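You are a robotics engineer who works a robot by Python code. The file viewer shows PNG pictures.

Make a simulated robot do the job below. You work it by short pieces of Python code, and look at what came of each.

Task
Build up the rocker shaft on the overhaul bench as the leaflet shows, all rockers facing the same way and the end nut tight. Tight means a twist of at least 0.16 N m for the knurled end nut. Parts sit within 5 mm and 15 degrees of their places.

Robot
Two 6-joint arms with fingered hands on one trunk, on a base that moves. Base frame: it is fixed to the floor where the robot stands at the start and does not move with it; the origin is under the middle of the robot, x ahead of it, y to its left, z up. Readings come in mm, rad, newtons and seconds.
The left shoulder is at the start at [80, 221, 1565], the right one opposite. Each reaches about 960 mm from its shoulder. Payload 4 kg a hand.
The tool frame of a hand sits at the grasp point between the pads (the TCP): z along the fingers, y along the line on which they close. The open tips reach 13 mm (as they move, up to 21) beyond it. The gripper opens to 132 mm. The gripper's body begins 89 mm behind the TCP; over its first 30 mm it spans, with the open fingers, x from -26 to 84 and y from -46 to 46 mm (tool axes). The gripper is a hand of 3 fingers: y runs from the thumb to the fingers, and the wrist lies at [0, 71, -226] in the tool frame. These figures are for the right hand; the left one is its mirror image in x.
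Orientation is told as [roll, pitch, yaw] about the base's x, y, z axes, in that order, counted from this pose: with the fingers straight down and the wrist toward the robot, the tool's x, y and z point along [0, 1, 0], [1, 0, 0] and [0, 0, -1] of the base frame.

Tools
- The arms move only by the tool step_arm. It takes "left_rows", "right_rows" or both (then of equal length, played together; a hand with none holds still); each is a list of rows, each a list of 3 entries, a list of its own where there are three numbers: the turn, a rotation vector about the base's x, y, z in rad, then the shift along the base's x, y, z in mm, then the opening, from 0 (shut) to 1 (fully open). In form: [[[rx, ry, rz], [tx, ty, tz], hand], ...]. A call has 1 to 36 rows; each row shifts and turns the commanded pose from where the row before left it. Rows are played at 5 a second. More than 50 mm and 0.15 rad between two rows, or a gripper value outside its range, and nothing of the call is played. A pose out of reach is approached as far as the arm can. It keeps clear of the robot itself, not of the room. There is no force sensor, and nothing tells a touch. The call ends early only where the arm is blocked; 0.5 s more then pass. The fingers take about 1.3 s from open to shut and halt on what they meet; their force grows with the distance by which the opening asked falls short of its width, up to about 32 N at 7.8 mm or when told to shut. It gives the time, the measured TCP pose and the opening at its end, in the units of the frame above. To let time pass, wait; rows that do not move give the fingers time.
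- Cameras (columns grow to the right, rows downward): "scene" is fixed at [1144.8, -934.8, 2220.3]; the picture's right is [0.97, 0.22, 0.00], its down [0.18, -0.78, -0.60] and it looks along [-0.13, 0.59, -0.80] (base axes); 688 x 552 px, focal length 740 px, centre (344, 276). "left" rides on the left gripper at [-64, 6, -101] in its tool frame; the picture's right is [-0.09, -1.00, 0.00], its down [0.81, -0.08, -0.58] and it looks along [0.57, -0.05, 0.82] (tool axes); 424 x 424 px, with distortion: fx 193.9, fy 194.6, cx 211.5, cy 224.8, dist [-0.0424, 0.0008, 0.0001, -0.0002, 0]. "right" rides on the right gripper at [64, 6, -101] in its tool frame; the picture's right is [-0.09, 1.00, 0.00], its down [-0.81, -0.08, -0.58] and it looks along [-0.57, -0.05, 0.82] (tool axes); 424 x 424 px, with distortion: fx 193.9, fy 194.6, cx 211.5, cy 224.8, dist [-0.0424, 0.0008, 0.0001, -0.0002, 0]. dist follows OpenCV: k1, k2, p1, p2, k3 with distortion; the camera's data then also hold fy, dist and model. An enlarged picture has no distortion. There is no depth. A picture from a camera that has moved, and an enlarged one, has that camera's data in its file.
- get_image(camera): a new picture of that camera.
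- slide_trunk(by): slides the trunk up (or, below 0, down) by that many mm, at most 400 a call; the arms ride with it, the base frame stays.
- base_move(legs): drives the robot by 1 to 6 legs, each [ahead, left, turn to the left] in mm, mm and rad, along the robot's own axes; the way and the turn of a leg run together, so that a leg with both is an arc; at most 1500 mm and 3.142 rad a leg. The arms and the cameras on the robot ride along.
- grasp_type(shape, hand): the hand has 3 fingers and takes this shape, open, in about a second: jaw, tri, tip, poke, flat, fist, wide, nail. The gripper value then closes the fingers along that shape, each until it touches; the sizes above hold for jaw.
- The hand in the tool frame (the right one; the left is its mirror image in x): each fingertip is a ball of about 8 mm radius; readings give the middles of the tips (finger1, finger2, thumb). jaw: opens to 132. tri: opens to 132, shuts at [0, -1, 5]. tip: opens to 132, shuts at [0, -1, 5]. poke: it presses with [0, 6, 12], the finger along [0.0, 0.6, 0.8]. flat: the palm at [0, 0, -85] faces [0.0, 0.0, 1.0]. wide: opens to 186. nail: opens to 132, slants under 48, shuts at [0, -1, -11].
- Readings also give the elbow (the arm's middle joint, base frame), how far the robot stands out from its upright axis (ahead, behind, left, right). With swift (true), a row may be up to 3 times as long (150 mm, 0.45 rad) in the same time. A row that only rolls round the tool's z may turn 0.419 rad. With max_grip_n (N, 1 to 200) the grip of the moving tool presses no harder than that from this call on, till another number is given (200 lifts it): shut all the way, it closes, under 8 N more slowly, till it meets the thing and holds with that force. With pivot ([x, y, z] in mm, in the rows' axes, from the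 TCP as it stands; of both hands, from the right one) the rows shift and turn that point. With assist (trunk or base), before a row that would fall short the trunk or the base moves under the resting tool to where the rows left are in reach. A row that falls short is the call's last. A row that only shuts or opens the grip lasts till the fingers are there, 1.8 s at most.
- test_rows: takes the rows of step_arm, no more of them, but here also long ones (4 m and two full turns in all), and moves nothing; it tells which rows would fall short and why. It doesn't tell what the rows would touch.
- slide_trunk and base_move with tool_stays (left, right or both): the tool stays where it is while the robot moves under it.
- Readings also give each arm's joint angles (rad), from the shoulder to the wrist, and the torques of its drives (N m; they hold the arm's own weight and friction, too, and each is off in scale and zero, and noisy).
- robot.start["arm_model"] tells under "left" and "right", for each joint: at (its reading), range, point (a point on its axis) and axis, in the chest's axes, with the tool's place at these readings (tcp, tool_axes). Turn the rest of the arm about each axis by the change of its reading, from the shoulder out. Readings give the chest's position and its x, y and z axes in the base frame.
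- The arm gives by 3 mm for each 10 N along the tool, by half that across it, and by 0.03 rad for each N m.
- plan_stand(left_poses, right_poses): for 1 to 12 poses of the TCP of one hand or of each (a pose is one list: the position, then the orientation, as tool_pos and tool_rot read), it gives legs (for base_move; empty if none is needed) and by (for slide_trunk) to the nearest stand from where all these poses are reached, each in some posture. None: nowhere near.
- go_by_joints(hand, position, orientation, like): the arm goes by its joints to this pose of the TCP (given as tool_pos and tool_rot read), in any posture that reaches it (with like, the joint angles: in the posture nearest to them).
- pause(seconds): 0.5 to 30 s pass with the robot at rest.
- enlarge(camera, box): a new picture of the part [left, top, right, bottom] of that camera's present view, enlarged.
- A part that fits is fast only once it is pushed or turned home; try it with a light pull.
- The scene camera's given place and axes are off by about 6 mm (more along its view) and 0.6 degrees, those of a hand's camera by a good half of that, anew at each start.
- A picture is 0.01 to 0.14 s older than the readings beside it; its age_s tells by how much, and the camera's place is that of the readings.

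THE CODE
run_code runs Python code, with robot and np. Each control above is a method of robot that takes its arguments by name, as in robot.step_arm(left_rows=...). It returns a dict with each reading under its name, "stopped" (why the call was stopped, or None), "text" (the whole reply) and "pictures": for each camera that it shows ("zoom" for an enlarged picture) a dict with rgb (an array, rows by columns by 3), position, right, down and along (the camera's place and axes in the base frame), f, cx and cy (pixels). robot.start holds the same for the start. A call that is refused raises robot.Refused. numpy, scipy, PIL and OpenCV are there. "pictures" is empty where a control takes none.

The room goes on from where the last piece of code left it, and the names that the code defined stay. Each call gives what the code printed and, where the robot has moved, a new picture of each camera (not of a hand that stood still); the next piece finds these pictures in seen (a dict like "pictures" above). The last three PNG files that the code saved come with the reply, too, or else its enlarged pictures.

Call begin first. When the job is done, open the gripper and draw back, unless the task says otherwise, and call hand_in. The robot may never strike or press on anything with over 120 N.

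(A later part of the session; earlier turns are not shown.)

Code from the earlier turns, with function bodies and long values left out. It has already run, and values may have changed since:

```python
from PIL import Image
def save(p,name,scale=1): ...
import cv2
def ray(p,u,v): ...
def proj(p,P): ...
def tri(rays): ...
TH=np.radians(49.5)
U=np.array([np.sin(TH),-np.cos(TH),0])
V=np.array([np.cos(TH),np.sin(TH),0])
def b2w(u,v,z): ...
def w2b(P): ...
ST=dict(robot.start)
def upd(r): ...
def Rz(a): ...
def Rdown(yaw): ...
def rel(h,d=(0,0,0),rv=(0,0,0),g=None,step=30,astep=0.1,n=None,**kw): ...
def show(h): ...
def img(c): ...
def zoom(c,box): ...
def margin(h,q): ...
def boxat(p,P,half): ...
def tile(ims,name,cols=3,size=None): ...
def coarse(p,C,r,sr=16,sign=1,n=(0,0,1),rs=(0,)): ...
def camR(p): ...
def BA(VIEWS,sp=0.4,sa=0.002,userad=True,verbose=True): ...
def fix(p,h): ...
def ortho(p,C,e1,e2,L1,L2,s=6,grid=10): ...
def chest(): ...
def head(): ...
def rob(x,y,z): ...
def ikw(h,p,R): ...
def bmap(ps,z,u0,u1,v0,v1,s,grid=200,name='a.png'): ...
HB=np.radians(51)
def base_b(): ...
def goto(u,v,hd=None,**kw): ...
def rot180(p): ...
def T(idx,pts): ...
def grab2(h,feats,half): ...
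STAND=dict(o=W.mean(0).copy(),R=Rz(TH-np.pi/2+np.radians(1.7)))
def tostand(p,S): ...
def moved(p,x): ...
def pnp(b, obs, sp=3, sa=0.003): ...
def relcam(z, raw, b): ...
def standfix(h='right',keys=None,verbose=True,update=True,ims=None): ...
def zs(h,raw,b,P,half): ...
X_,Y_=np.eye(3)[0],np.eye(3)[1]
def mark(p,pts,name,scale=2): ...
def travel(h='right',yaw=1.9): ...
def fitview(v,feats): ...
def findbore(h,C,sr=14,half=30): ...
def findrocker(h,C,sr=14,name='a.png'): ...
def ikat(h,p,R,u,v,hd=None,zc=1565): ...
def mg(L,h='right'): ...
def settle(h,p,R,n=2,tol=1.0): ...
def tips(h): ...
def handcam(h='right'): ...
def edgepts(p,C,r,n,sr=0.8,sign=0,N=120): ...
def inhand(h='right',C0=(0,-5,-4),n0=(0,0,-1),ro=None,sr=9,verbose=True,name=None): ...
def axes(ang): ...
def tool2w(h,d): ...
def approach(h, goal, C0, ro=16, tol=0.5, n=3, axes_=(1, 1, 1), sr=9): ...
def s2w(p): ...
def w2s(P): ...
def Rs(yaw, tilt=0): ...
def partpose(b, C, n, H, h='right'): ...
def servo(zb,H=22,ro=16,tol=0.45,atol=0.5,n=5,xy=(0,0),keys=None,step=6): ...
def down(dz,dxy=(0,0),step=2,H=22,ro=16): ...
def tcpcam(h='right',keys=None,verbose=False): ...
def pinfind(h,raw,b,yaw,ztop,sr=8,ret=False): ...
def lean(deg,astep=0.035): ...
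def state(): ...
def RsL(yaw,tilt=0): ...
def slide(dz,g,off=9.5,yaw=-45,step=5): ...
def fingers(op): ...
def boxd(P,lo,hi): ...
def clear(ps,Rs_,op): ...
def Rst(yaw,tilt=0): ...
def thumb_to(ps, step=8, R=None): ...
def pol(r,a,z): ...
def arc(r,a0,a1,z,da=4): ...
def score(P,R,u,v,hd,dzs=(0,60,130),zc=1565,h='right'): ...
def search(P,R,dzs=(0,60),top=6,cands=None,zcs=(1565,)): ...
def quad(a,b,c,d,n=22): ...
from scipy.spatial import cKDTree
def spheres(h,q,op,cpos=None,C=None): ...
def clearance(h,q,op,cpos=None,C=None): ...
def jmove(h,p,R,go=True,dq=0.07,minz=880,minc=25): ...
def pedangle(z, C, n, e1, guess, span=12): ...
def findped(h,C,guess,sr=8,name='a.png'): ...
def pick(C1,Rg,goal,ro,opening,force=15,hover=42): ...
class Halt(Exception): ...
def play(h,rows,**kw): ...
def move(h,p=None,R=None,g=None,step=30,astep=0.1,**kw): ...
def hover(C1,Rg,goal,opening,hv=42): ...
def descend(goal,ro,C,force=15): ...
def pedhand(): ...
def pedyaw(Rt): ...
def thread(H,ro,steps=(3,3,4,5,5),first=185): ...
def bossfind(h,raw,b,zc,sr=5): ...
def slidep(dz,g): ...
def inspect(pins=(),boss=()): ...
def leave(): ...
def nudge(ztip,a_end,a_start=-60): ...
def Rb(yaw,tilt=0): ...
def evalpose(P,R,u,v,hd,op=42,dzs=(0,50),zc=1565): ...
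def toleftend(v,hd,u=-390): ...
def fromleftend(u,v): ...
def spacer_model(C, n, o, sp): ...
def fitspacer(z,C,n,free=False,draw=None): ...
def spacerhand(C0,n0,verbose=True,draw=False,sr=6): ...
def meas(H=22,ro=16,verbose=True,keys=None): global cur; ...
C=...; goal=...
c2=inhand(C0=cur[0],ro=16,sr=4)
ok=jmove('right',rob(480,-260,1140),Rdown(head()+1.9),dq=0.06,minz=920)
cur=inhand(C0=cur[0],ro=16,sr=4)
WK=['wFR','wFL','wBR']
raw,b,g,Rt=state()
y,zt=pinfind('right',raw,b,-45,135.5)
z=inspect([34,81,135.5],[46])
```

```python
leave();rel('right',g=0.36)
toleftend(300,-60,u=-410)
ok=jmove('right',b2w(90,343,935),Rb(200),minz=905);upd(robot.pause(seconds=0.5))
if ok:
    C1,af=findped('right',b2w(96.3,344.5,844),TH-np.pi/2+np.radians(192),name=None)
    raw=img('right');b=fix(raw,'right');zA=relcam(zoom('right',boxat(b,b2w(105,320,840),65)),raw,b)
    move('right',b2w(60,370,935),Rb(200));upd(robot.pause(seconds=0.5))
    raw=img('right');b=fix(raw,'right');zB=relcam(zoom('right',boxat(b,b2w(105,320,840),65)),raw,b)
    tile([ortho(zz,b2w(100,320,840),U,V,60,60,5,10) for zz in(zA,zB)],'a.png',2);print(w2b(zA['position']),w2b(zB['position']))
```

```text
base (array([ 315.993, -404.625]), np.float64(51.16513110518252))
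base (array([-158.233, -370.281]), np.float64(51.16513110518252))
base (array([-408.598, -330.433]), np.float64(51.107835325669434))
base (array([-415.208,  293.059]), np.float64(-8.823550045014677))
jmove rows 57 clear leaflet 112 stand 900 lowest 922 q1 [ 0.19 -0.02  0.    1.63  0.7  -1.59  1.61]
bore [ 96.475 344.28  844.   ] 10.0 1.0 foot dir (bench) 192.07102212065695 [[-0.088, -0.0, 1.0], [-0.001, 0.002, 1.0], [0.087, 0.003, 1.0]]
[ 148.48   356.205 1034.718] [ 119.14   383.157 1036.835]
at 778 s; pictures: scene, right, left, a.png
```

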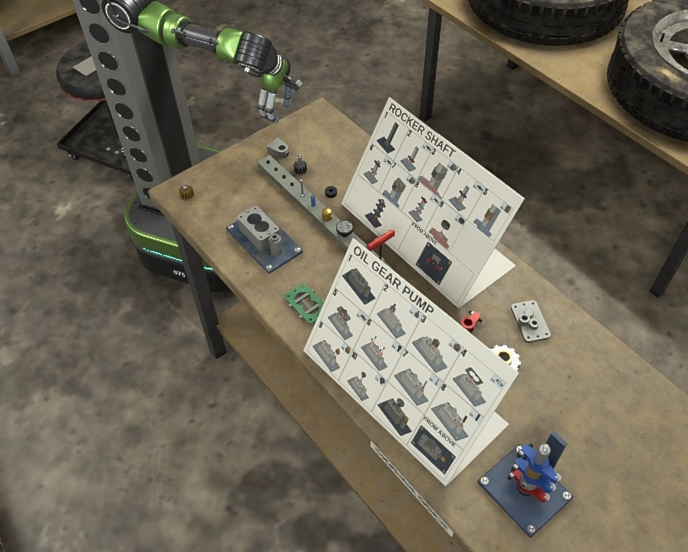

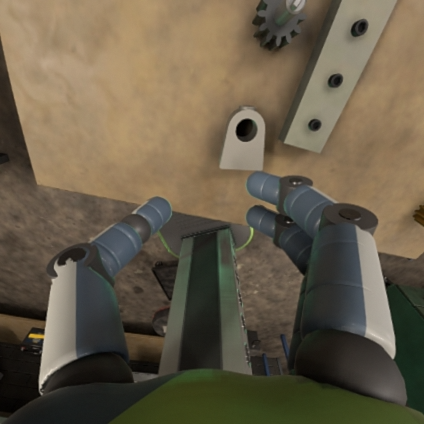

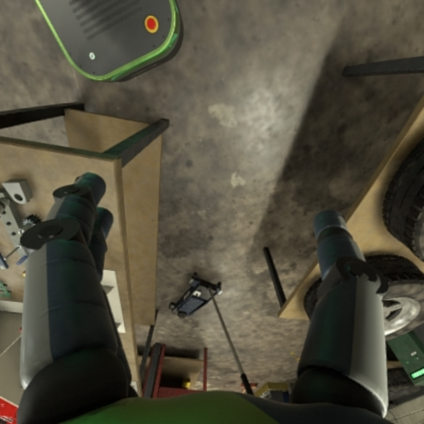

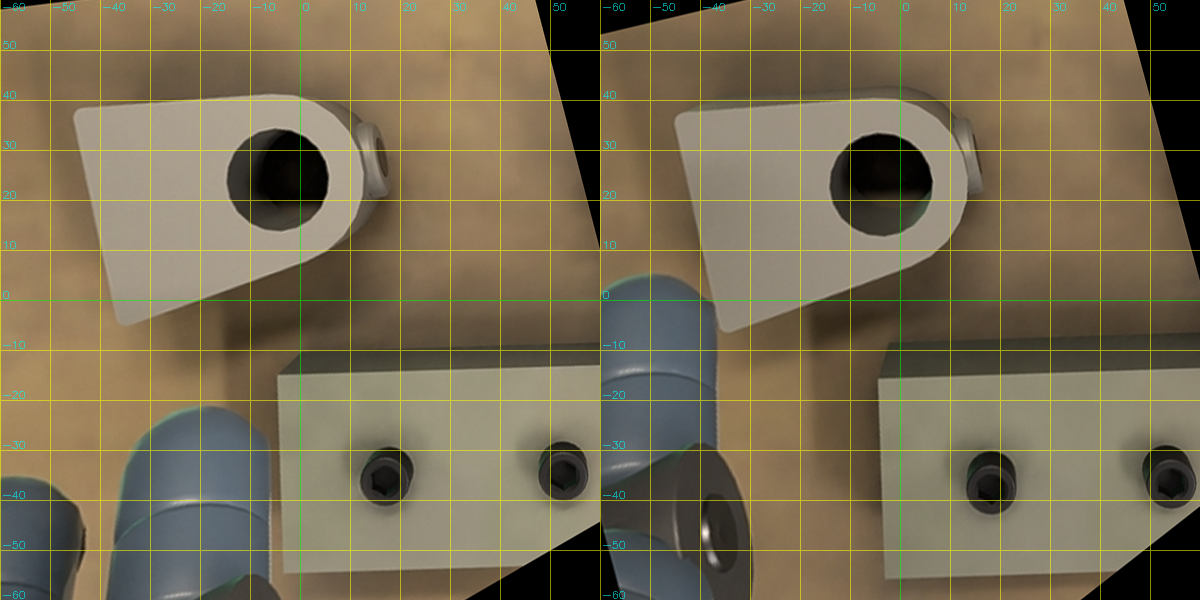

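```python
goal=(5.5,2.1,-1.5)
C,n=hover(C1,Rdown(af+np.radians(97.7)),goal,43,hv=38)
```

```text
in hand: bore top [ 4.47   1.767 36.131] tilt deg [-0.156  0.104] outer None res 0.03910104540671
at 782 s; pictures: scene, right, a.png
```

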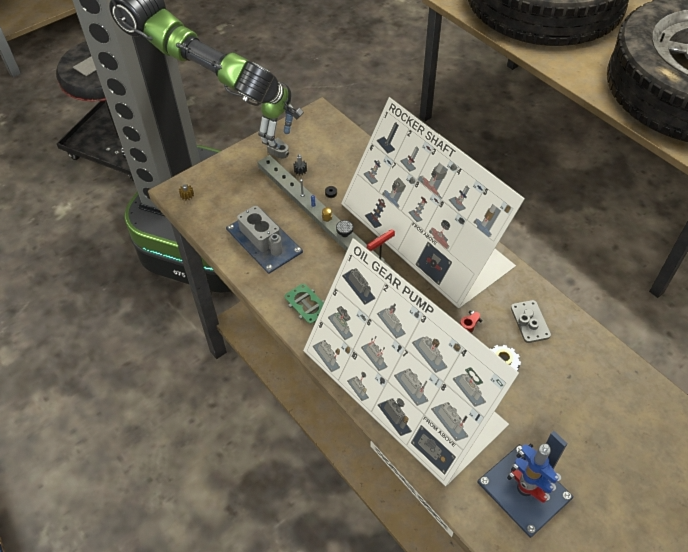

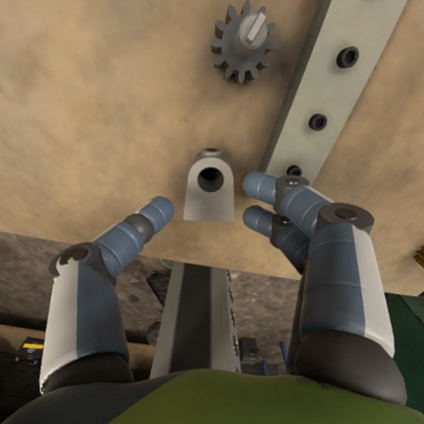

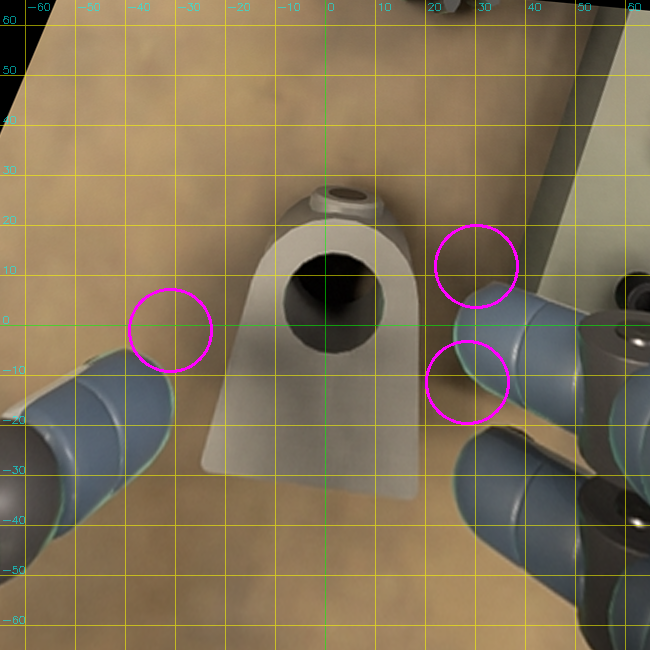

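```python
goal=(5.5,1.5,-1.5)
cur=descend(goal,None,C,force=18)
i1=zoom('right',[110,110,330,330])
rel('right',[0,0,24],step=6);rel('right',[0,0,40],step=15);upd(robot.pause(seconds=0.5));print(ST['right_opening'],ST['right_fingertips'])
c2=inhand(C0=cur[0],ro=None,sr=4)
if np.linalg.norm(c2[0]-cur[0])>2.5: raise Halt('slipped')
cur=c2;f,a,o=pedhand();print(np.degrees(a),o)
tile([i1,zoom('right',[110,110,330,330])],'a.png',2)
```

```text
in hand: bore top [ 5.061  1.058 20.111] tilt deg [-0.127  0.101] outer None res 0.038801815635318704
in hand: bore top [5.148 1.592 9.175] tilt deg [-0.313  0.076] outer None res 0.021900768728395192
in hand: bore top [5.626 1.864 0.841] tilt deg [-0.132  0.209] outer None res 0.03919723389295093
in hand: bore top [ 6.443  2.533 -1.549] tilt deg [-0.366  0.336] outer None res 0.03882979063592096
34.1 [[11.9, 22.8, 4.5], [-12.1, 23.7, 5.6], [0.4, -26.2, 3.4]]
33.3 [[11.9, 22.8, 4.5], [-12.1, 23.7, 5.6], [-0.3, -25.7, 4.0]]
in hand: bore top [ 5.783  1.101 -2.803] tilt deg [-0.356  0.791] outer None res 0.03765810549953663
33.0 [[11.9, 22.8, 4.5], [-12.1, 23.7, 5.6], [1.0, -24.5, 2.9]]
in hand: bore top [ 5.535  1.113 -2.901] tilt deg [-1.009  1.109] outer None res 0.038771945785224915
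-6.847179253672804 [[ 0.084 -0.002  0.68 ]
 [ 0.093  0.002  0.92 ]
 [ 0.075  0.003  0.8  ]]
at 793 s; pictures: scene, right, a.png
```

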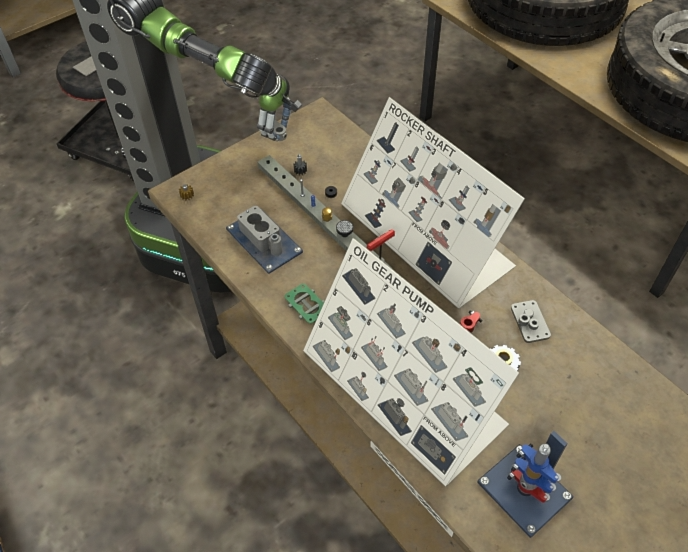

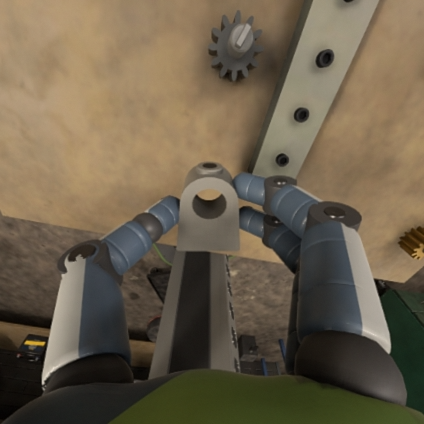

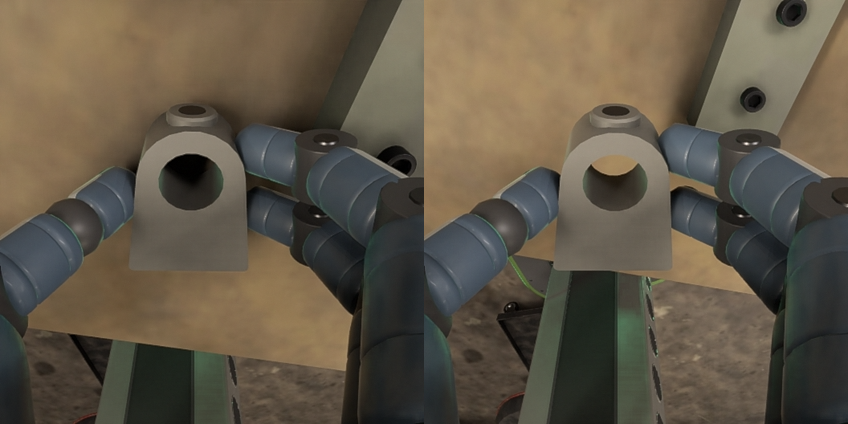

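```python
rel('right',[0,0,70],step=20)
ok=jmove('right',rob(480,-260,1140),Rdown(head()+1.9),dq=0.06,minz=920)
if not ok: raise Halt('jmove')
cur=inhand(C0=cur[0],ro=None,sr=4)
fromleftend(930,-450)
cur=inhand(C0=cur[0],ro=None,sr=4)
move('right',s2w([0,5.6,250]),Rs(97));upd(robot.pause(seconds=0.5))
WK=['wFR','wFL','wBR','wBL']
raw,b=standfix(keys=WK)
bot,ax,pt,Rt=servo(200,H=24,ro=None,tol=0.9,n=3,keys=WK);print('yaw',pedyaw(Rt))
```

```text
jmove rows 65 clear leaflet 129 stand 908 lowest 963 q1 [-0.08  0.12  0.    2.07 -0.72 -1.9  -2.16]
in hand: bore top [ 5.27   0.501 -2.664] tilt deg [-0.785  0.347] outer None res 0.02243957584597389
base (array([-416.721,  290.057]), np.float64(51.79538467982642))
base (array([-417.001, -334.453]), np.float64(51.2224268846956))
base (array([-148.958, -375.906]), np.float64(51.27972266420868))
base (array([ 301.099, -399.197]), np.float64(51.45161000274793))
base (array([ 936.707, -454.044]), np.float64(51.45161000274793))
in hand: bore top [ 5.01   0.489 -2.491] tilt deg [-0.203  0.63 ] outer None res 0.022023763039962674
pnp ['wFR', 'wFL', 'wBL'] [-1.426  0.302 -0.977] [ 0.385  0.279 -0.759] res 0.006
bottom [  1.703  -0.366 228.604] tilt [-0.673  0.095] | tcp cam [  1.31    4.668 250.138] read [  0.88    5.223 250.688] | hand [ 4.966  0.483 -2.475] [-0.282  0.619]
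bottom [ -0.059   1.101 198.286] tilt [-0.195 -0.09 ] | tcp cam [ -0.269   6.039 219.865] read [ -2.012   6.106 220.388] | hand [ 4.942  0.48  -2.445] [-0.246  0.597]
bottom [  0.641  -0.796 200.256] tilt [0.391 0.541] | tcp cam [  0.248   4.281 221.723] read [ -1.402   5.826 221.888] | hand [ 4.865  0.042 -2.561] [-0.845  0.002]
bottom [ -0.587   0.351 199.997] tilt [0.055 0.203] | tcp cam [ -1.103   5.271 221.51 ] read [ -3.512   6.696 221.588] | hand [ 4.837  0.041 -2.54 ] [-0.819 -0.031]
yaw 0.13690200546395687
at 832 s; pictures: scene, right, left, 1986_zoom.png, 1988_zoom.png, 1990_zoom.png
```

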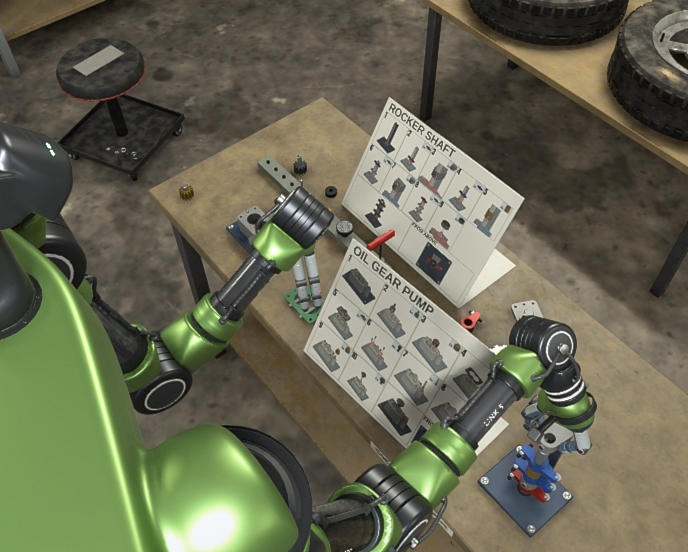

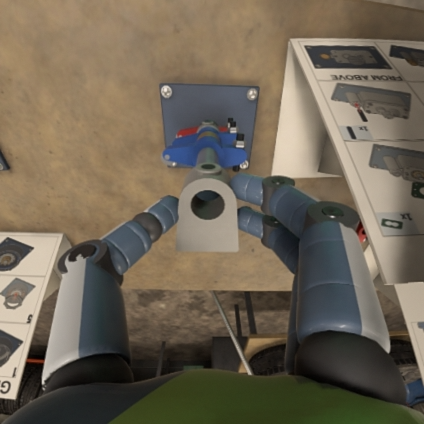

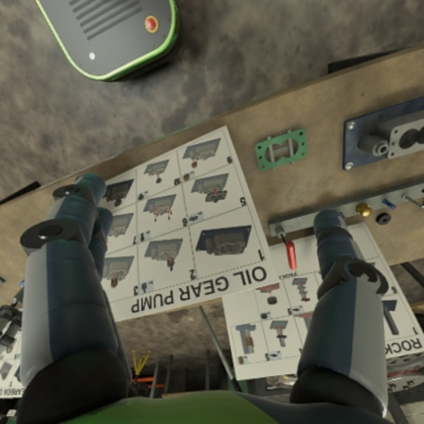

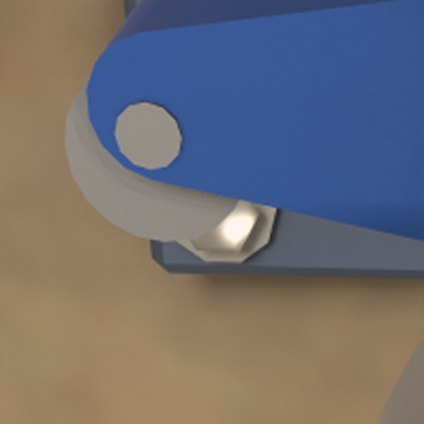

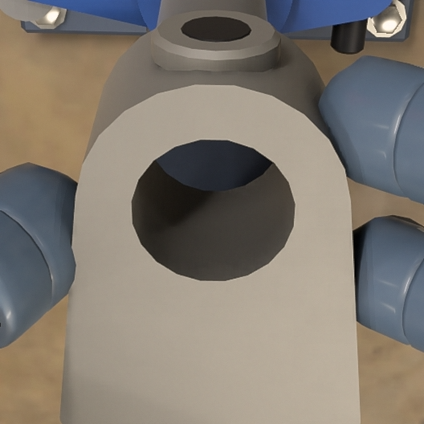

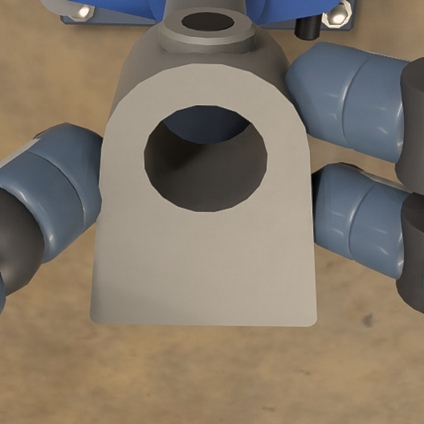

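```python
WK=['wFR','wFL']
bot,ax,pt,Rt=servo(185,H=24,ro=None,tol=0.7,n=3,keys=WK)
def studcheck():
    raw,b=standfix(keys=WK,update=False,verbose=False)
    z=zs('right',raw,b,[0,0,198],18)
    im=ortho(z,np.array([0,0,193.05]),X_,Y_,12,12,24,2);im=np.clip(im.astype(float)**0.6*9,0,255).astype(np.uint8)
    cv2.circle(im,(288,288),int(3.95*24),(255,0,255),1);Image.fromarray(im).save('a.png')
studcheck()
```

```text
bottom [ -0.591   0.342 200.004] tilt [0.065 0.212] | tcp cam [ -1.104   5.27  221.509] read [ -3.512   6.696 221.588] | hand [ 4.841  0.041 -2.547] [-0.826 -0.042]
bottom [ -0.72   -0.074 184.784] tilt [-0.058  0.238] | tcp cam [ -1.278   4.847 206.306] read [ -1.465   5.904 205.988] | hand [ 4.824  0.041 -2.53 ] [-0.866 -0.016]
bottom [  1.305   0.006 184.593] tilt [0.06  0.243] | tcp cam [  0.79    4.923 206.124] read [ -1.524   4.702 206.188] | hand [ 4.818  0.04  -2.52 ] [-0.848  0.009]
bottom [ -0.028  -0.24  185.305] tilt [0.033 0.321] | tcp cam [ -0.556   4.713 206.814] read [ -1.805   4.732 207.988] | hand [ 4.824  0.04  -2.538] [-0.876  0.03 ]
at 836 s; pictures: scene, right, a.png
```

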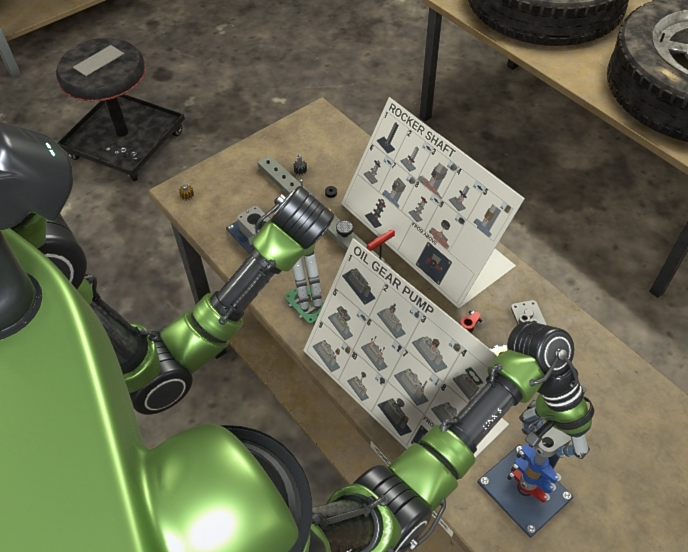

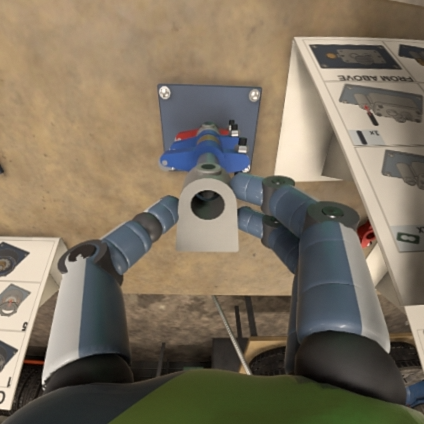

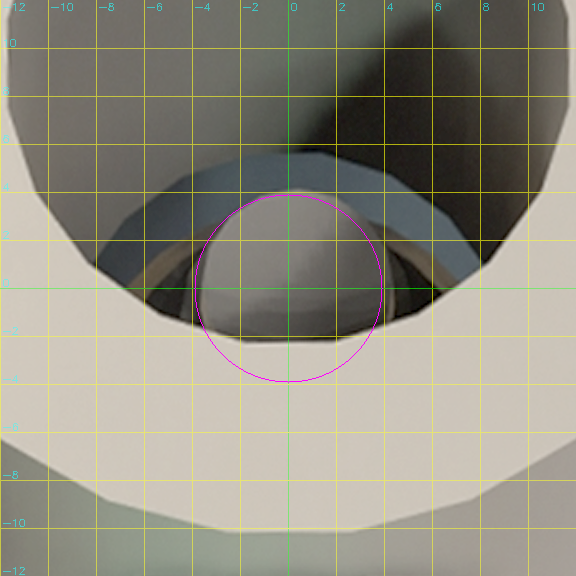

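```python
def steps(bot,H,ro,dzs):
    for dz in dzs:
        z0=cur[0][2];c=-bot[:2]*0.6 if np.linalg.norm(bot[:2])>0.8 else (0,0)
        b2,ax,pt,Rt=down(dz,c,H=H,ro=ro)
        if abs(cur[0][2]-z0)>1.5 or (bot[2]-b2[2])<dz-2.2:
            rel('right',[0,0,3]);raise Halt('no progress')
        bot=b2
    return bot,ax,pt,Rt
bot,ax,pt,Rt=steps(bot,24,None,(3,3,4,5));y=pedyaw(Rt);print('yaw',y)
if abs(y)>1.5: raise Halt('yaw')
bot,ax,pt,Rt=steps(bot,24,None,(3.5,4))
off=pt[2]-bot[2];print(off)
rel('right',[0,0,-(bot[2]-143)],step=3);upd(robot.pause(seconds=0.5))
raw,b,pt,Rt=tcpcam();print(pt,'bottom',pt[2]-off);bossfind('right',raw,b,pt[2]-off+14)
save(zoom('right',[120,90,310,280]),'a.png',2)
```

```text
bottom [  0.001  -0.745 182.464] tilt [0.006 0.174] | tcp cam [ -0.534   4.136 204.008] read [ -1.275   5.03  204.288] | hand [ 4.812  0.039 -2.508] [-0.798  0.026]
bottom [ -0.623  -0.306 180.204] tilt [-0.295  0.217] | tcp cam [ -1.236   4.592 201.629] read [ -2.446   4.731 202.088] | hand [ 4.804  0.082 -2.627] [-0.867  0.234]
bottom [  0.038  -0.163 176.148] tilt [-0.468 -0.075] | tcp cam [ -0.726   4.566 197.638] read [ -2.383   4.653 197.688] | hand [ 4.766  0.001 -2.563] [-0.619  0.494]
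bottom [ -0.036  -0.018 171.763] tilt [-0.476  0.555] | tcp cam [ -0.801   4.931 193.163] read [ -2.087   4.763 193.088] | hand [ 4.721 -0.002 -2.651] [-1.244  0.41 ]
yaw 0.20757716732101833
bottom [ -0.018  -0.148 168.33 ] tilt [-0.416  0.673] | tcp cam [ -0.873   4.851 189.637] read [ -2.164   4.7   189.788] | hand [ 4.733 -0.117 -2.745] [-1.38   0.332]
bottom [ -0.369   0.008 164.469] tilt [-0.345  0.711] | tcp cam [ -1.141   5.055 185.78 ] read [ -2.323   5.855 186.988] | hand [ 4.766 -0.062 -2.73 ] [-1.256  0.196]
21.31029027876133
[ -1.122   4.743 163.238] bottom 141.92795111182824
boss [ -0.28  -19.8   156.308] 4.32 1.0
at 847 s; pictures: scene, right, a.png
```

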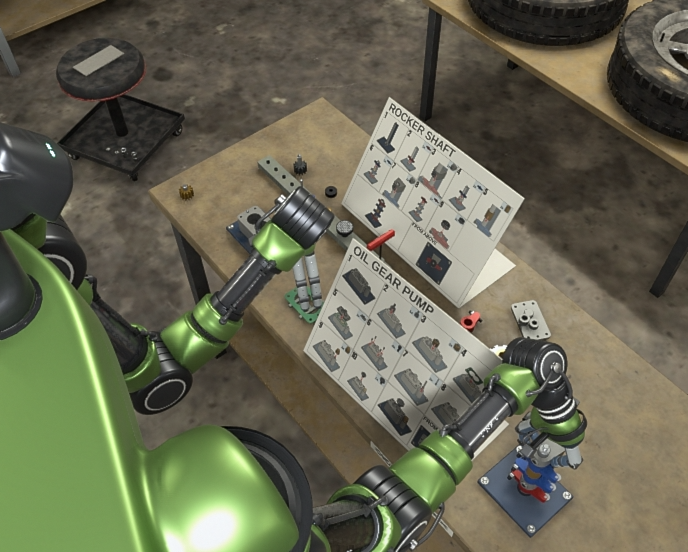

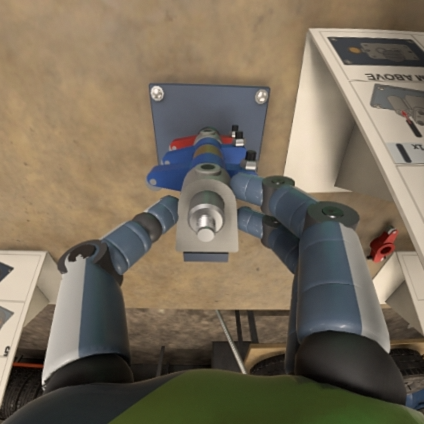

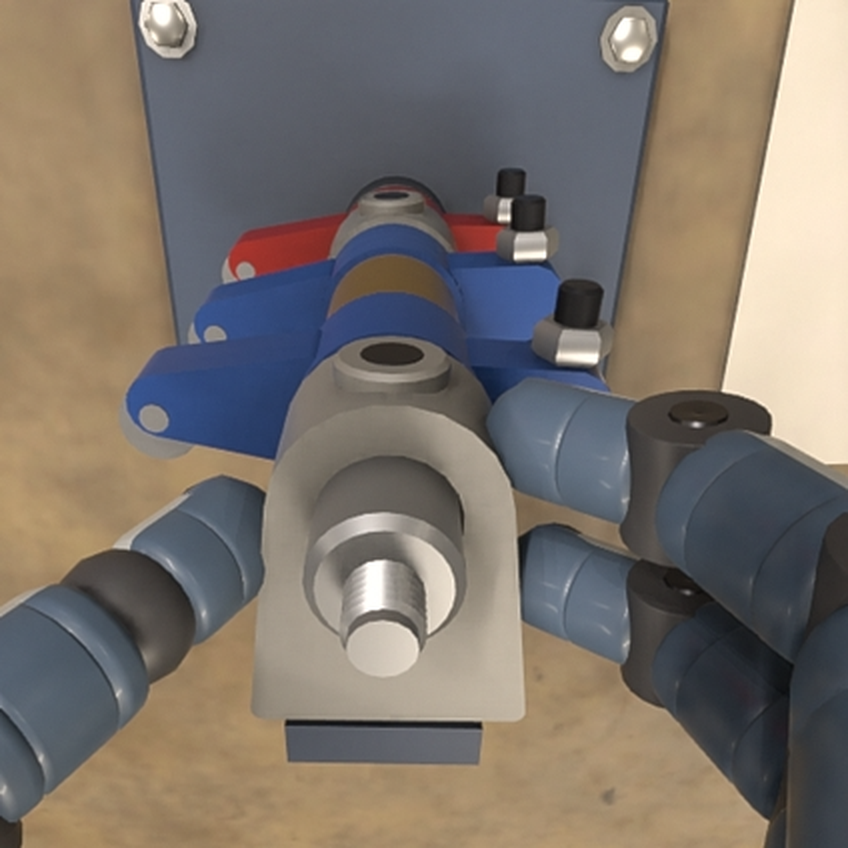

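```python
rel('right',[0,0,-5.5],step=2);upd(robot.pause(seconds=0.5))
rel('right',g=0.37);upd(robot.pause(seconds=0.5))
rel('right',[0,0,65],step=8)
z=inspect([34,80.5,135],[46,147]);save(dict(rgb=rot180(z)),'a.png',2)
leave()
move('right',b2w(1000,230,1160),Rb(135));upd(robot.pause(seconds=0.5))
```

```text
pnp ['wFR', 'wFL', 'wBR', 'stud'] [0.647 0.379 0.501] [ 0.609 -1.571 -2.702] res 0.014
pin: yaw 2.8 top z 34.4 | at given z: yaw 3.1 r 39.9 | size 2.45 fit 1.00
pin: yaw 7.7 top z 78.5 | at given z: yaw 5.9 r 40.1 | size 2.46 fit 0.99
pin: yaw -0.6 top z 135.4 | at given z: yaw -0.2 r 39.9 | size 2.43 fit 1.00
boss [  1.416 -19.8    47.784] 4.32 0.875
boss [  0.81 -19.8  147.44] 4.32 1.0
at 860 s; pictures: scene, right, a.png
```

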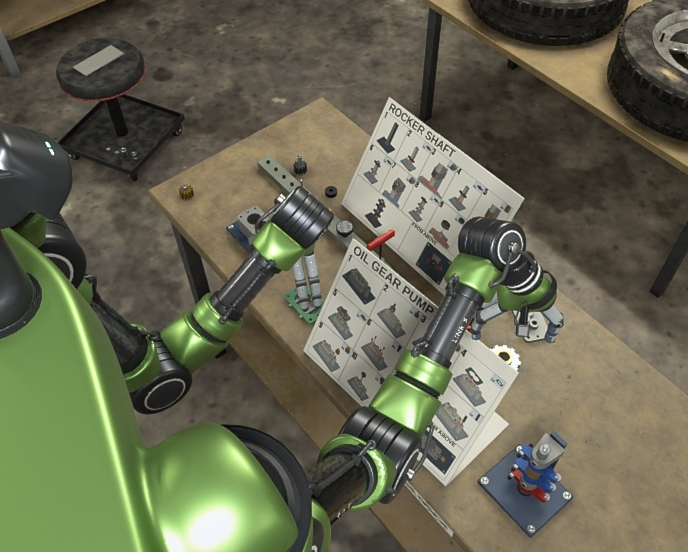

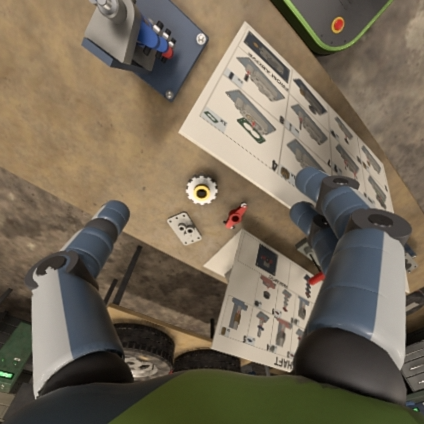

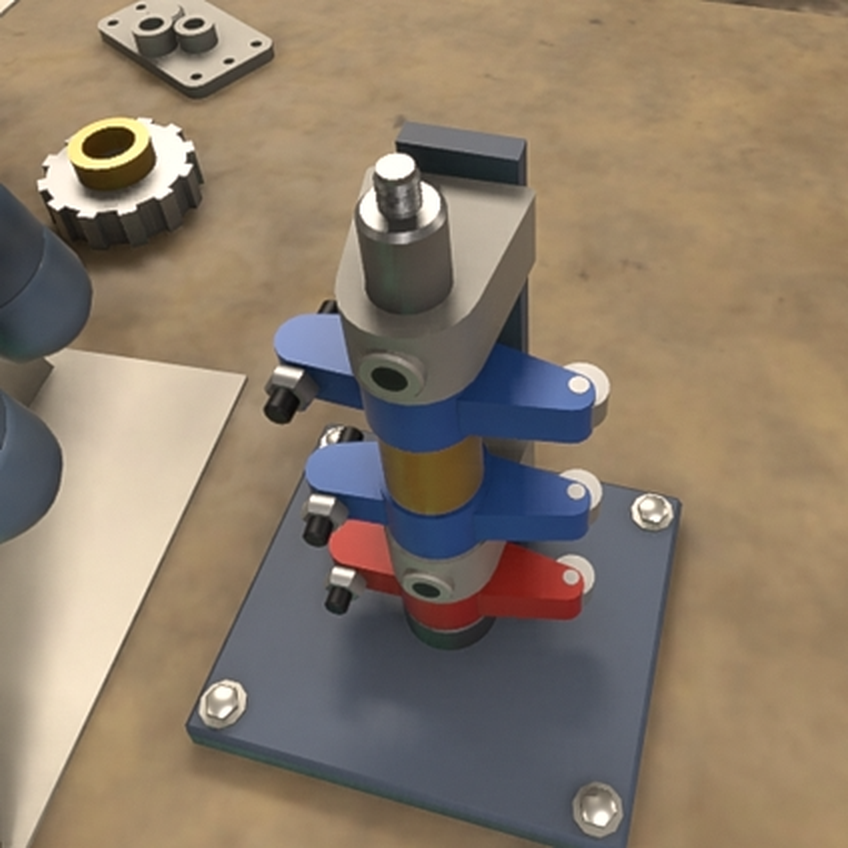

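```python
C1,ang,z=findrocker('right',b2w(806,360,842),22,name='b.png')
raw=img('right');bA=fix(raw,'right');zA=relcam(zoom('right',[150,100,330,380]),raw,bA)
move('right',b2w(900,250,1160),Rb(110));upd(robot.pause(seconds=0.5))
C1,ang,z=findrocker('right',C1,8,name='b.png')
raw=img('right');bB=fix(raw,'right')
save(bA,'a.png',2.5);save(bB,'c.png',2.5)
```

```text
bore [808.193 356.171 842.   ] 10.069 0.05 1.0 pin 39.78 2.43 1.0 heading(bench) -82.94335594685654
bore [808.74  354.731 842.   ] 10.031 0.04 1.0 pin 39.74 2.44 1.0 heading(bench) -82.78731450620337
at 863 s; pictures: scene, right, b.png, a.png, c.png
```

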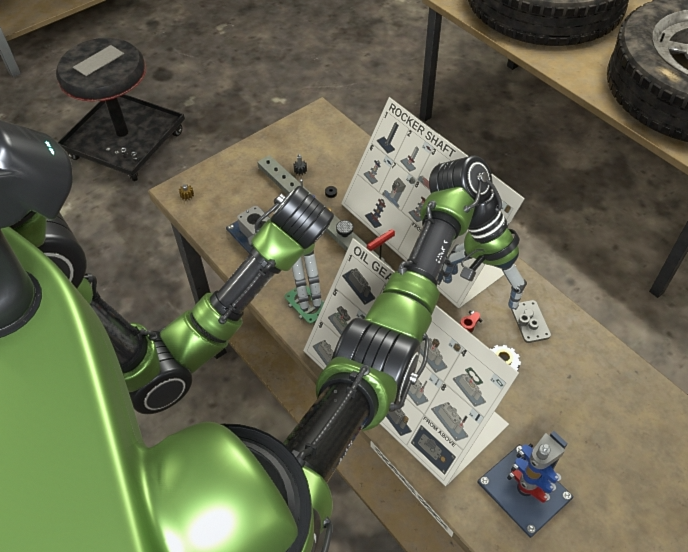

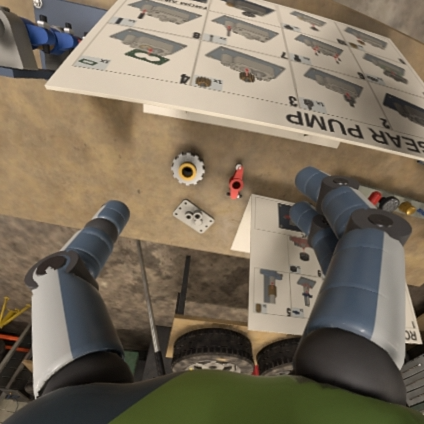

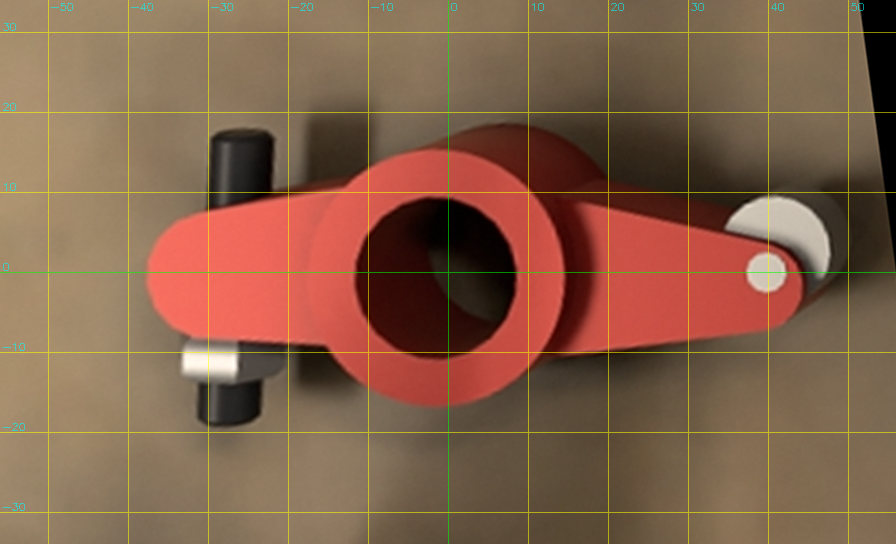

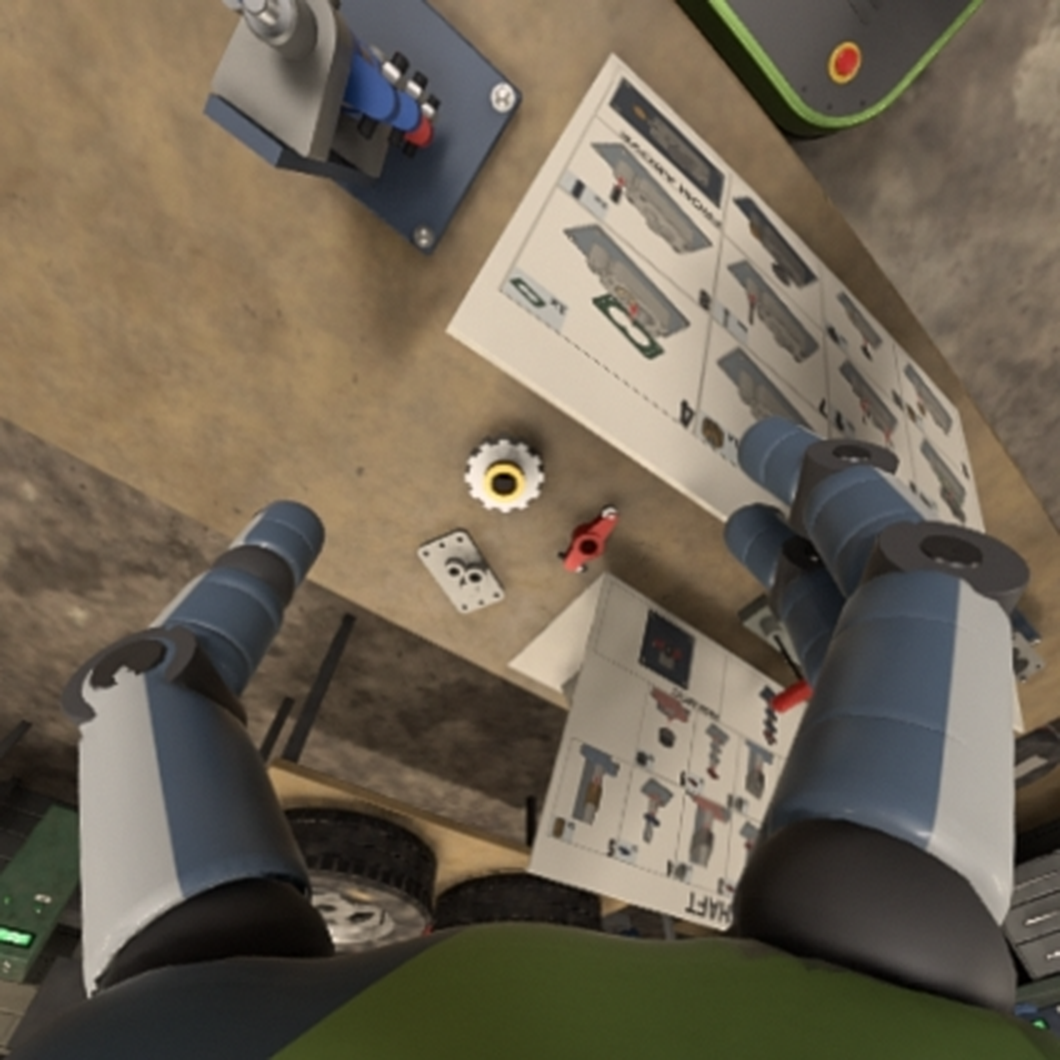

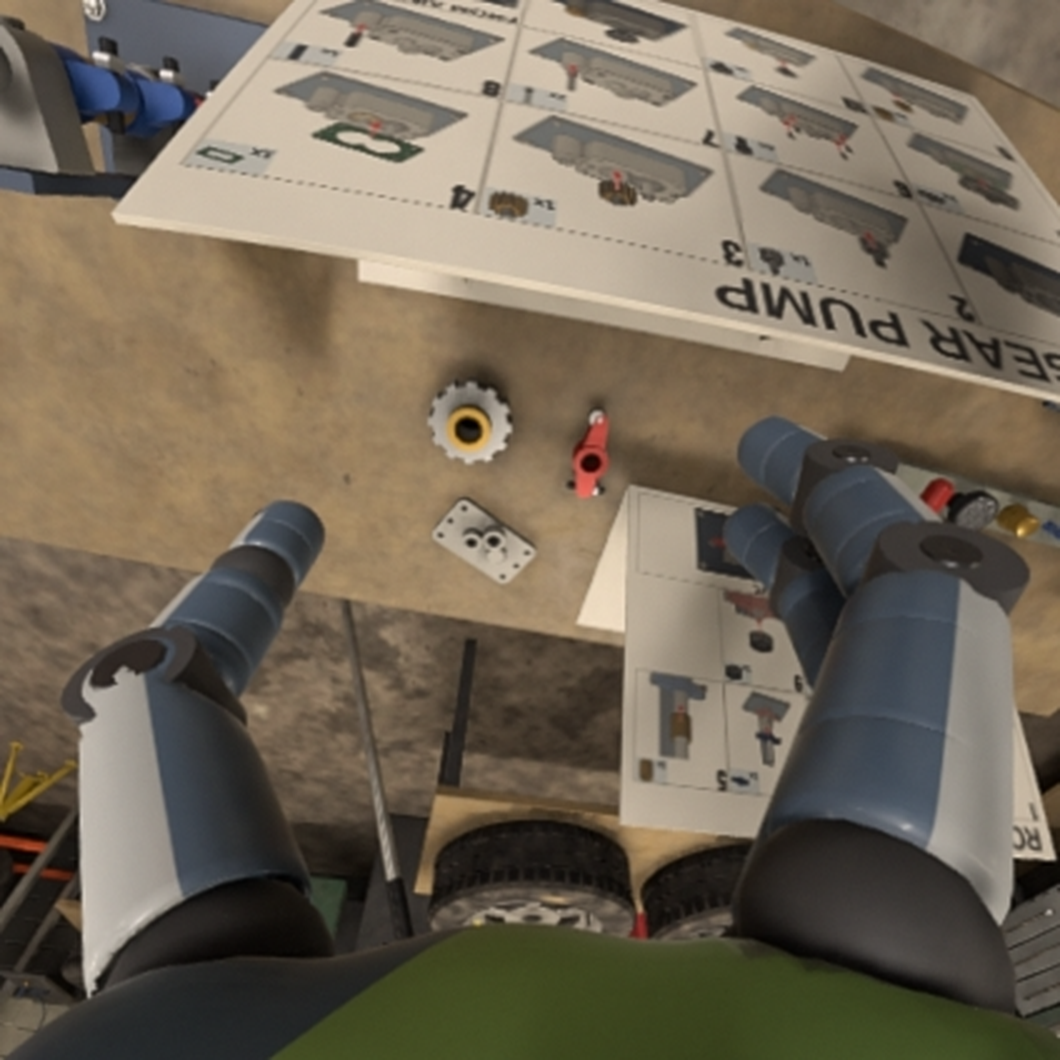

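```python
s=2.5
def q(p,u,v): return ray(p,(u+.5)/s-.5,(v+.5)/s-.5)
TRo,e=tri([q(bA,448,330),q(bB,113,218)]);print('oil TR',w2b(TRo),e)
TRr,e=tri([q(bA,529,873),q(bB,620,824)]);print('rock TR',w2b(TRr),e)
print('rock BR',w2b(tri([q(bA,605,574),q(bB,630,485)])[0]))
o,d=q(bB,1000,390);print('oil top edge',w2b(o+d*(TRo[2]-o[2])/d[2]))
o,d=q(bB,1054,860);print('rock TL',w2b(o+d*(TRr[2]-o[2])/d[2]))
for nm,(u,v) in dict(oilbackR=(359,280),oilbackL=(843,370),sprocket=(469,422),rockback=(578,624)).items():
    o,d=q(bB,u,v);print(nm,w2b(o+d*((840 if nm=='sprocket' else 821)-o[2])/d[2]))
```

```text
oil TR [1037.922  221.233 1083.773] [0.58, 0.58]
rock TR [ 755.692  521.7   1085.009] [1.56, 1.56]
rock BR [760.821 374.953 825.131]
oil top edge [ 731.574  192.079 1083.773]
rock TL [ 343.087  503.518 1085.009]
oilbackR [1034.349  260.947  821.   ]
oilbackL [617.643 218.845 821.   ]
sprocket [926.26  345.735 840.   ]
rockback [751.291 563.747 821.   ]
at 863 s; pictures: none, as the robot has not moved
```

```python
OB=np.r_[quad((636,28,820),(1054,71,820),(1038,221,1085),(620,181,1085),50),quad((617,219,820),(1034,261,820),(1038,221,1085),(620,181,1085),50),
         quad((343,358,820),(761,375,820),(756,522,1086),(338,504,1086),50),quad((335,546,820),(751,564,820),(756,522,1086),(338,504,1086),50),
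         quad((1470,405,820),(1890,420,820),(1885,555,1090),(1465,545,1090),30)]
OBT=cKDTree(OB)
Rg=Rdown(ang-np.radians(2)-np.pi/2);G=C1-Rg@np.array([0,1.8,-5.0])
def ext(hd): a=np.radians(hd);return 170*abs(np.cos(a))+130*abs(np.sin(a))+120
res=[]
for hd in(30,45,60,75,90):
    for u in range(500,1101,75):
        for gap in(50,90,130):
            v=20-gap-ext(hd)
            e=evalpose(G,Rg,u,v,hd,dzs=(0,60),zc=1575)
            if e: res.append((e[1],e[0],u,round(v),hd))
res.sort(reverse=True);print(*[r for r in res if r[1]>0.05][:14],sep='\n')
```

```text
(14.96, 0.24, 1100, -280, 90)
(14.96, 0.13, 575, -362, 45)
(14.96, 0.08, 725, -362, 45)
(14.96, 0.07, 725, -360, 90)
(14.47, 0.21, 875, -348, 60)
(14.01, 0.2, 650, -362, 45)
(12.66, 0.26, 1025, -320, 90)
(9.65, 0.29, 650, -360, 75)
(9.2, 0.26, 875, -360, 90)
(8.25, 0.22, 800, -360, 90)
(7.36, 0.12, 575, -320, 75)
(6.93, 0.31, 875, -360, 75)
(6.7, 0.36, 575, -348, 60)
(1.6, 0.39, 950, -320, 75)
at 863 s; pictures: none, as the robot has not moved
```

```python
def evalsplit(P,R,u,v,hd,op=40,dzs=(0,60,130),zc=1575):
    hd=HB+np.radians(hd);c=b2w(u,v,zc)+Rz(hd)@[2,0,0];out=[]
    for dz in dzs:
        L=ikat('right',P+[0,0,dz],R,u,v,hd,zc)
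        if not L: return None
        S=spheres('right',L[0],op,c,Rz(hd));d=OBT.query(w2b(S[:,:3]))[0]-S[:,3]
        out.append((min(margin('right',L[0]),1),L[0][3],d[:-12].min(),d[-12:].min()))
    return np.round(np.min(out,0),2).tolist(),np.round(L[0],2)
for u,v,hd in[(1100,-280,90),(1025,-320,90),(950,-320,90),(875,-348,60),(950,-340,75),(875,-360,75),(650,-362,45),(800,-380,70),(875,-380,85)]:
    print(u,v,hd,evalsplit(G,Rg,u,v,hd))
```

```text
1100 -280 90 ([0.12, 0.54, 15.45, 18.8], array([ 1.  ,  0.31,  0.  ,  1.26, -0.64, -1.89, -1.17]))
1025 -320 90 ([0.22, 0.56, 15.45, 12.66], array([ 1.18,  0.31,  0.  ,  1.27, -0.67, -1.78, -1.32]))
950 -320 90 ([0.29, 0.77, 15.44, -2.88], array([ 1.32,  0.23,  0.  ,  1.37, -0.7 , -1.71, -1.45]))
875 -348 60 ([0.27, 0.51, 15.47, 14.81], array([ 0.72,  0.32,  0.  ,  1.25, -0.68, -1.74, -1.37]))
950 -340 75 ([0.24, 0.56, 15.45, 11.84], array([ 0.95,  0.31,  0.  ,  1.27, -0.68, -1.76, -1.34]))
875 -360 75 ([0.34, 0.6, 15.46, 7.2], array([ 1.11,  0.29,  0.  ,  1.29, -0.7 , -1.67, -1.47]))
650 -362 45 ([0.46, 0.5, 15.44, 13.89], array([ 0.8 ,  0.32,  0.  ,  1.25, -0.7 , -1.52, -1.63]))
800 -380 70 ([0.42, 0.5, 15.44, 13.83], array([ 1.13,  0.32,  0.  ,  1.25, -0.7 , -1.58, -1.55]))
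875 -380 85 ([0.18, 0.22, 15.47, 29.92], array([ 1.37,  0.35,  0.  ,  1.2 , -0.7 , -1.59, -1.52]))
at 863 s; pictures: none, as the robot has not moved
```

```python
rel('right',g=0.305)
travel(yaw=2.1)
goto(875,-400,HB+np.radians(85));goto(875,-372)
upd(robot.slide_trunk(by=10));show('right')
def chk(p,R,op=40):
    L=ikw('right',p,R)
    if not L: return None
    S=spheres('right',L[0],op);d=OBT.query(w2b(S[:,:3]))[0]-S[:,3]
    return round(margin('right',L[0]),2),round(L[0][3],2),round(d[:-12].min()),round(d[-12:].min())
for dz in(0,45,100,160,220,300):
    print(dz,[chk(G+[0,0,dz],Rz(np.radians(a))@Rg) for a in(0,20,40)])
```

```text
base (array([ 874.597, -394.256]), np.float64(134.5877860762304))
base (array([ 872.024, -377.385]), np.float64(134.8169691942827))
right w [ 624.6  -69.5 1149. ] b [ 415.862  -70.251 1149.   ] rpy [0.006, 0.001, -1.843] open 39.9 q [-0.058, 0.084, 0.0, 2.131, -0.635, -1.803, -2.321] chest [774.5, -593.5, 1570.5]
0 [(np.float64(0.51), np.float64(0.54), 15, 9), (np.float64(0.52), np.float64(0.76), 23, -12), (np.float64(0.5), np.float64(0.89), 32, -28)]
45 [(np.float64(0.53), np.float64(0.89), 34, 18), (np.float64(0.52), np.float64(1.03), 42, 5), (np.float64(0.5), np.float64(1.13), 51, -1)]
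100 [(np.float64(0.46), np.float64(1.15), 59, 43), (np.float64(0.52), np.float64(1.26), 65, 37), (np.float64(0.5), np.float64(1.35), 74, 33)]
160 [(np.float64(0.32), np.float64(1.35), 72, 72), (np.float64(0.52), np.float64(1.45), 74, 72), (np.float64(0.5), np.float64(1.53), 83, 72)]
220 [(np.float64(0.19), np.float64(1.51), 97, 87), (np.float64(0.39), np.float64(1.6), 98, 93), (np.float64(0.5), np.float64(1.68), 104, 102)]
300 [(np.float64(0.04), np.float64(1.66), 142, 112), (np.float64(0.22), np.float64(1.76), 134, 113), (np.float64(0.39), np.float64(1.83), 126, 117)]
at 876 s; pictures: scene, right, left
```

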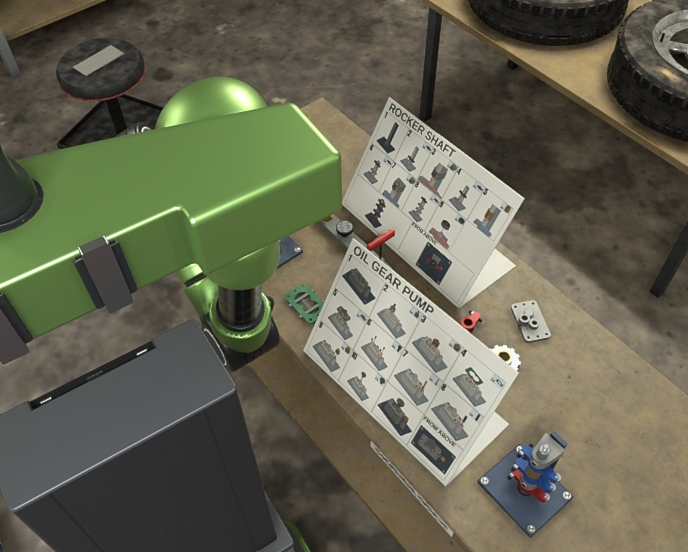

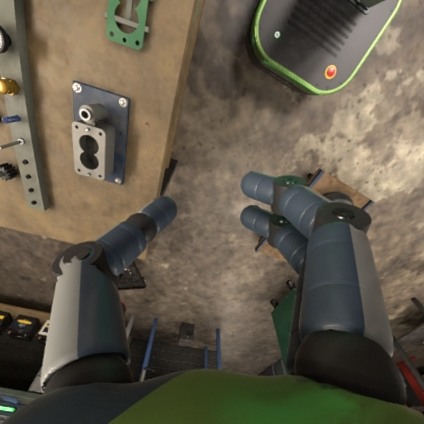

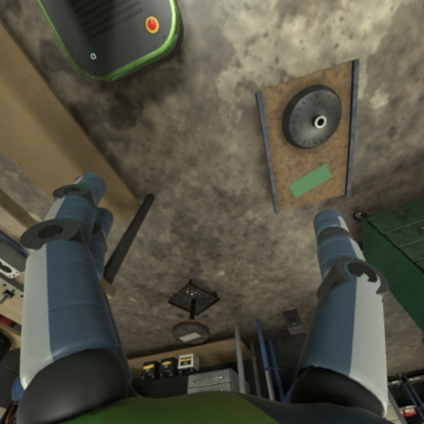

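```python
upd(robot.slide_trunk(by=10));print(ST['chest position'],ST['trunk travel left (down, up)'])
ok=jmove('right',G+[0,0,330],Rz(np.radians(20))@Rg,minz=1100,dq=0.06)
if not ok: raise Halt('jmove')
move('right',G+[0,0,200],Rz(np.radians(8))@Rg,step=20)
move('right',G+[0,0,100],Rg,step=15);upd(robot.pause(seconds=0.5));show('right')
print([chk(G+[0,0,dz],Rg) for dz in(0,20,45,100)])
C1,ang,z=findrocker('right',C1,6,name=None)
S=spheres('right',np.array(ST['right_joint angles']),40)
z=zoom('scene',[300,150,540,400]);im=np.asarray(z['rgb']).copy()
for s_ in S[-12:]:
    uv=proj(z,s_[:3]);r=s_[3]*z['f']/((s_[:3]-z['position'])@z['along']);cv2.circle(im,(int(uv[0]),int(uv[1])),int(r),(255,0,255),1)
save(dict(rgb=im),'a.png',1.5)
```

```text
[774.4, -594.9, 1583.1] [-835.0, 5.0]
jmove rows 24 clear leaflet 87 stand 357 lowest 1146 q1 [ 1.34  0.35  0.    1.78 -0.69 -1.82 -2.15]
right w [1201.2   -2.9  937.8] b [811.059 354.864 937.8  ] rpy [-0.005, -0.003, 2.524] open 39.9 q [1.344, 0.342, 0.0, 1.11, -0.695, -1.51, -1.45] chest [776.9, -594.0, 1582.5]
[(np.float64(0.33), np.float64(0.36), 15, 25), (np.float64(0.53), np.float64(0.64), 24, 20), (np.float64(0.53), np.float64(0.83), 34, 25), (np.float64(0.49), np.float64(1.11), 59, 48)]
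bore [809.231 356.155 842.   ] 10.009 0.04 1.0 pin 39.78 2.46 1.0 heading(bench) -82.70987617099676
at 888 s; pictures: scene, right, left, a.png
```

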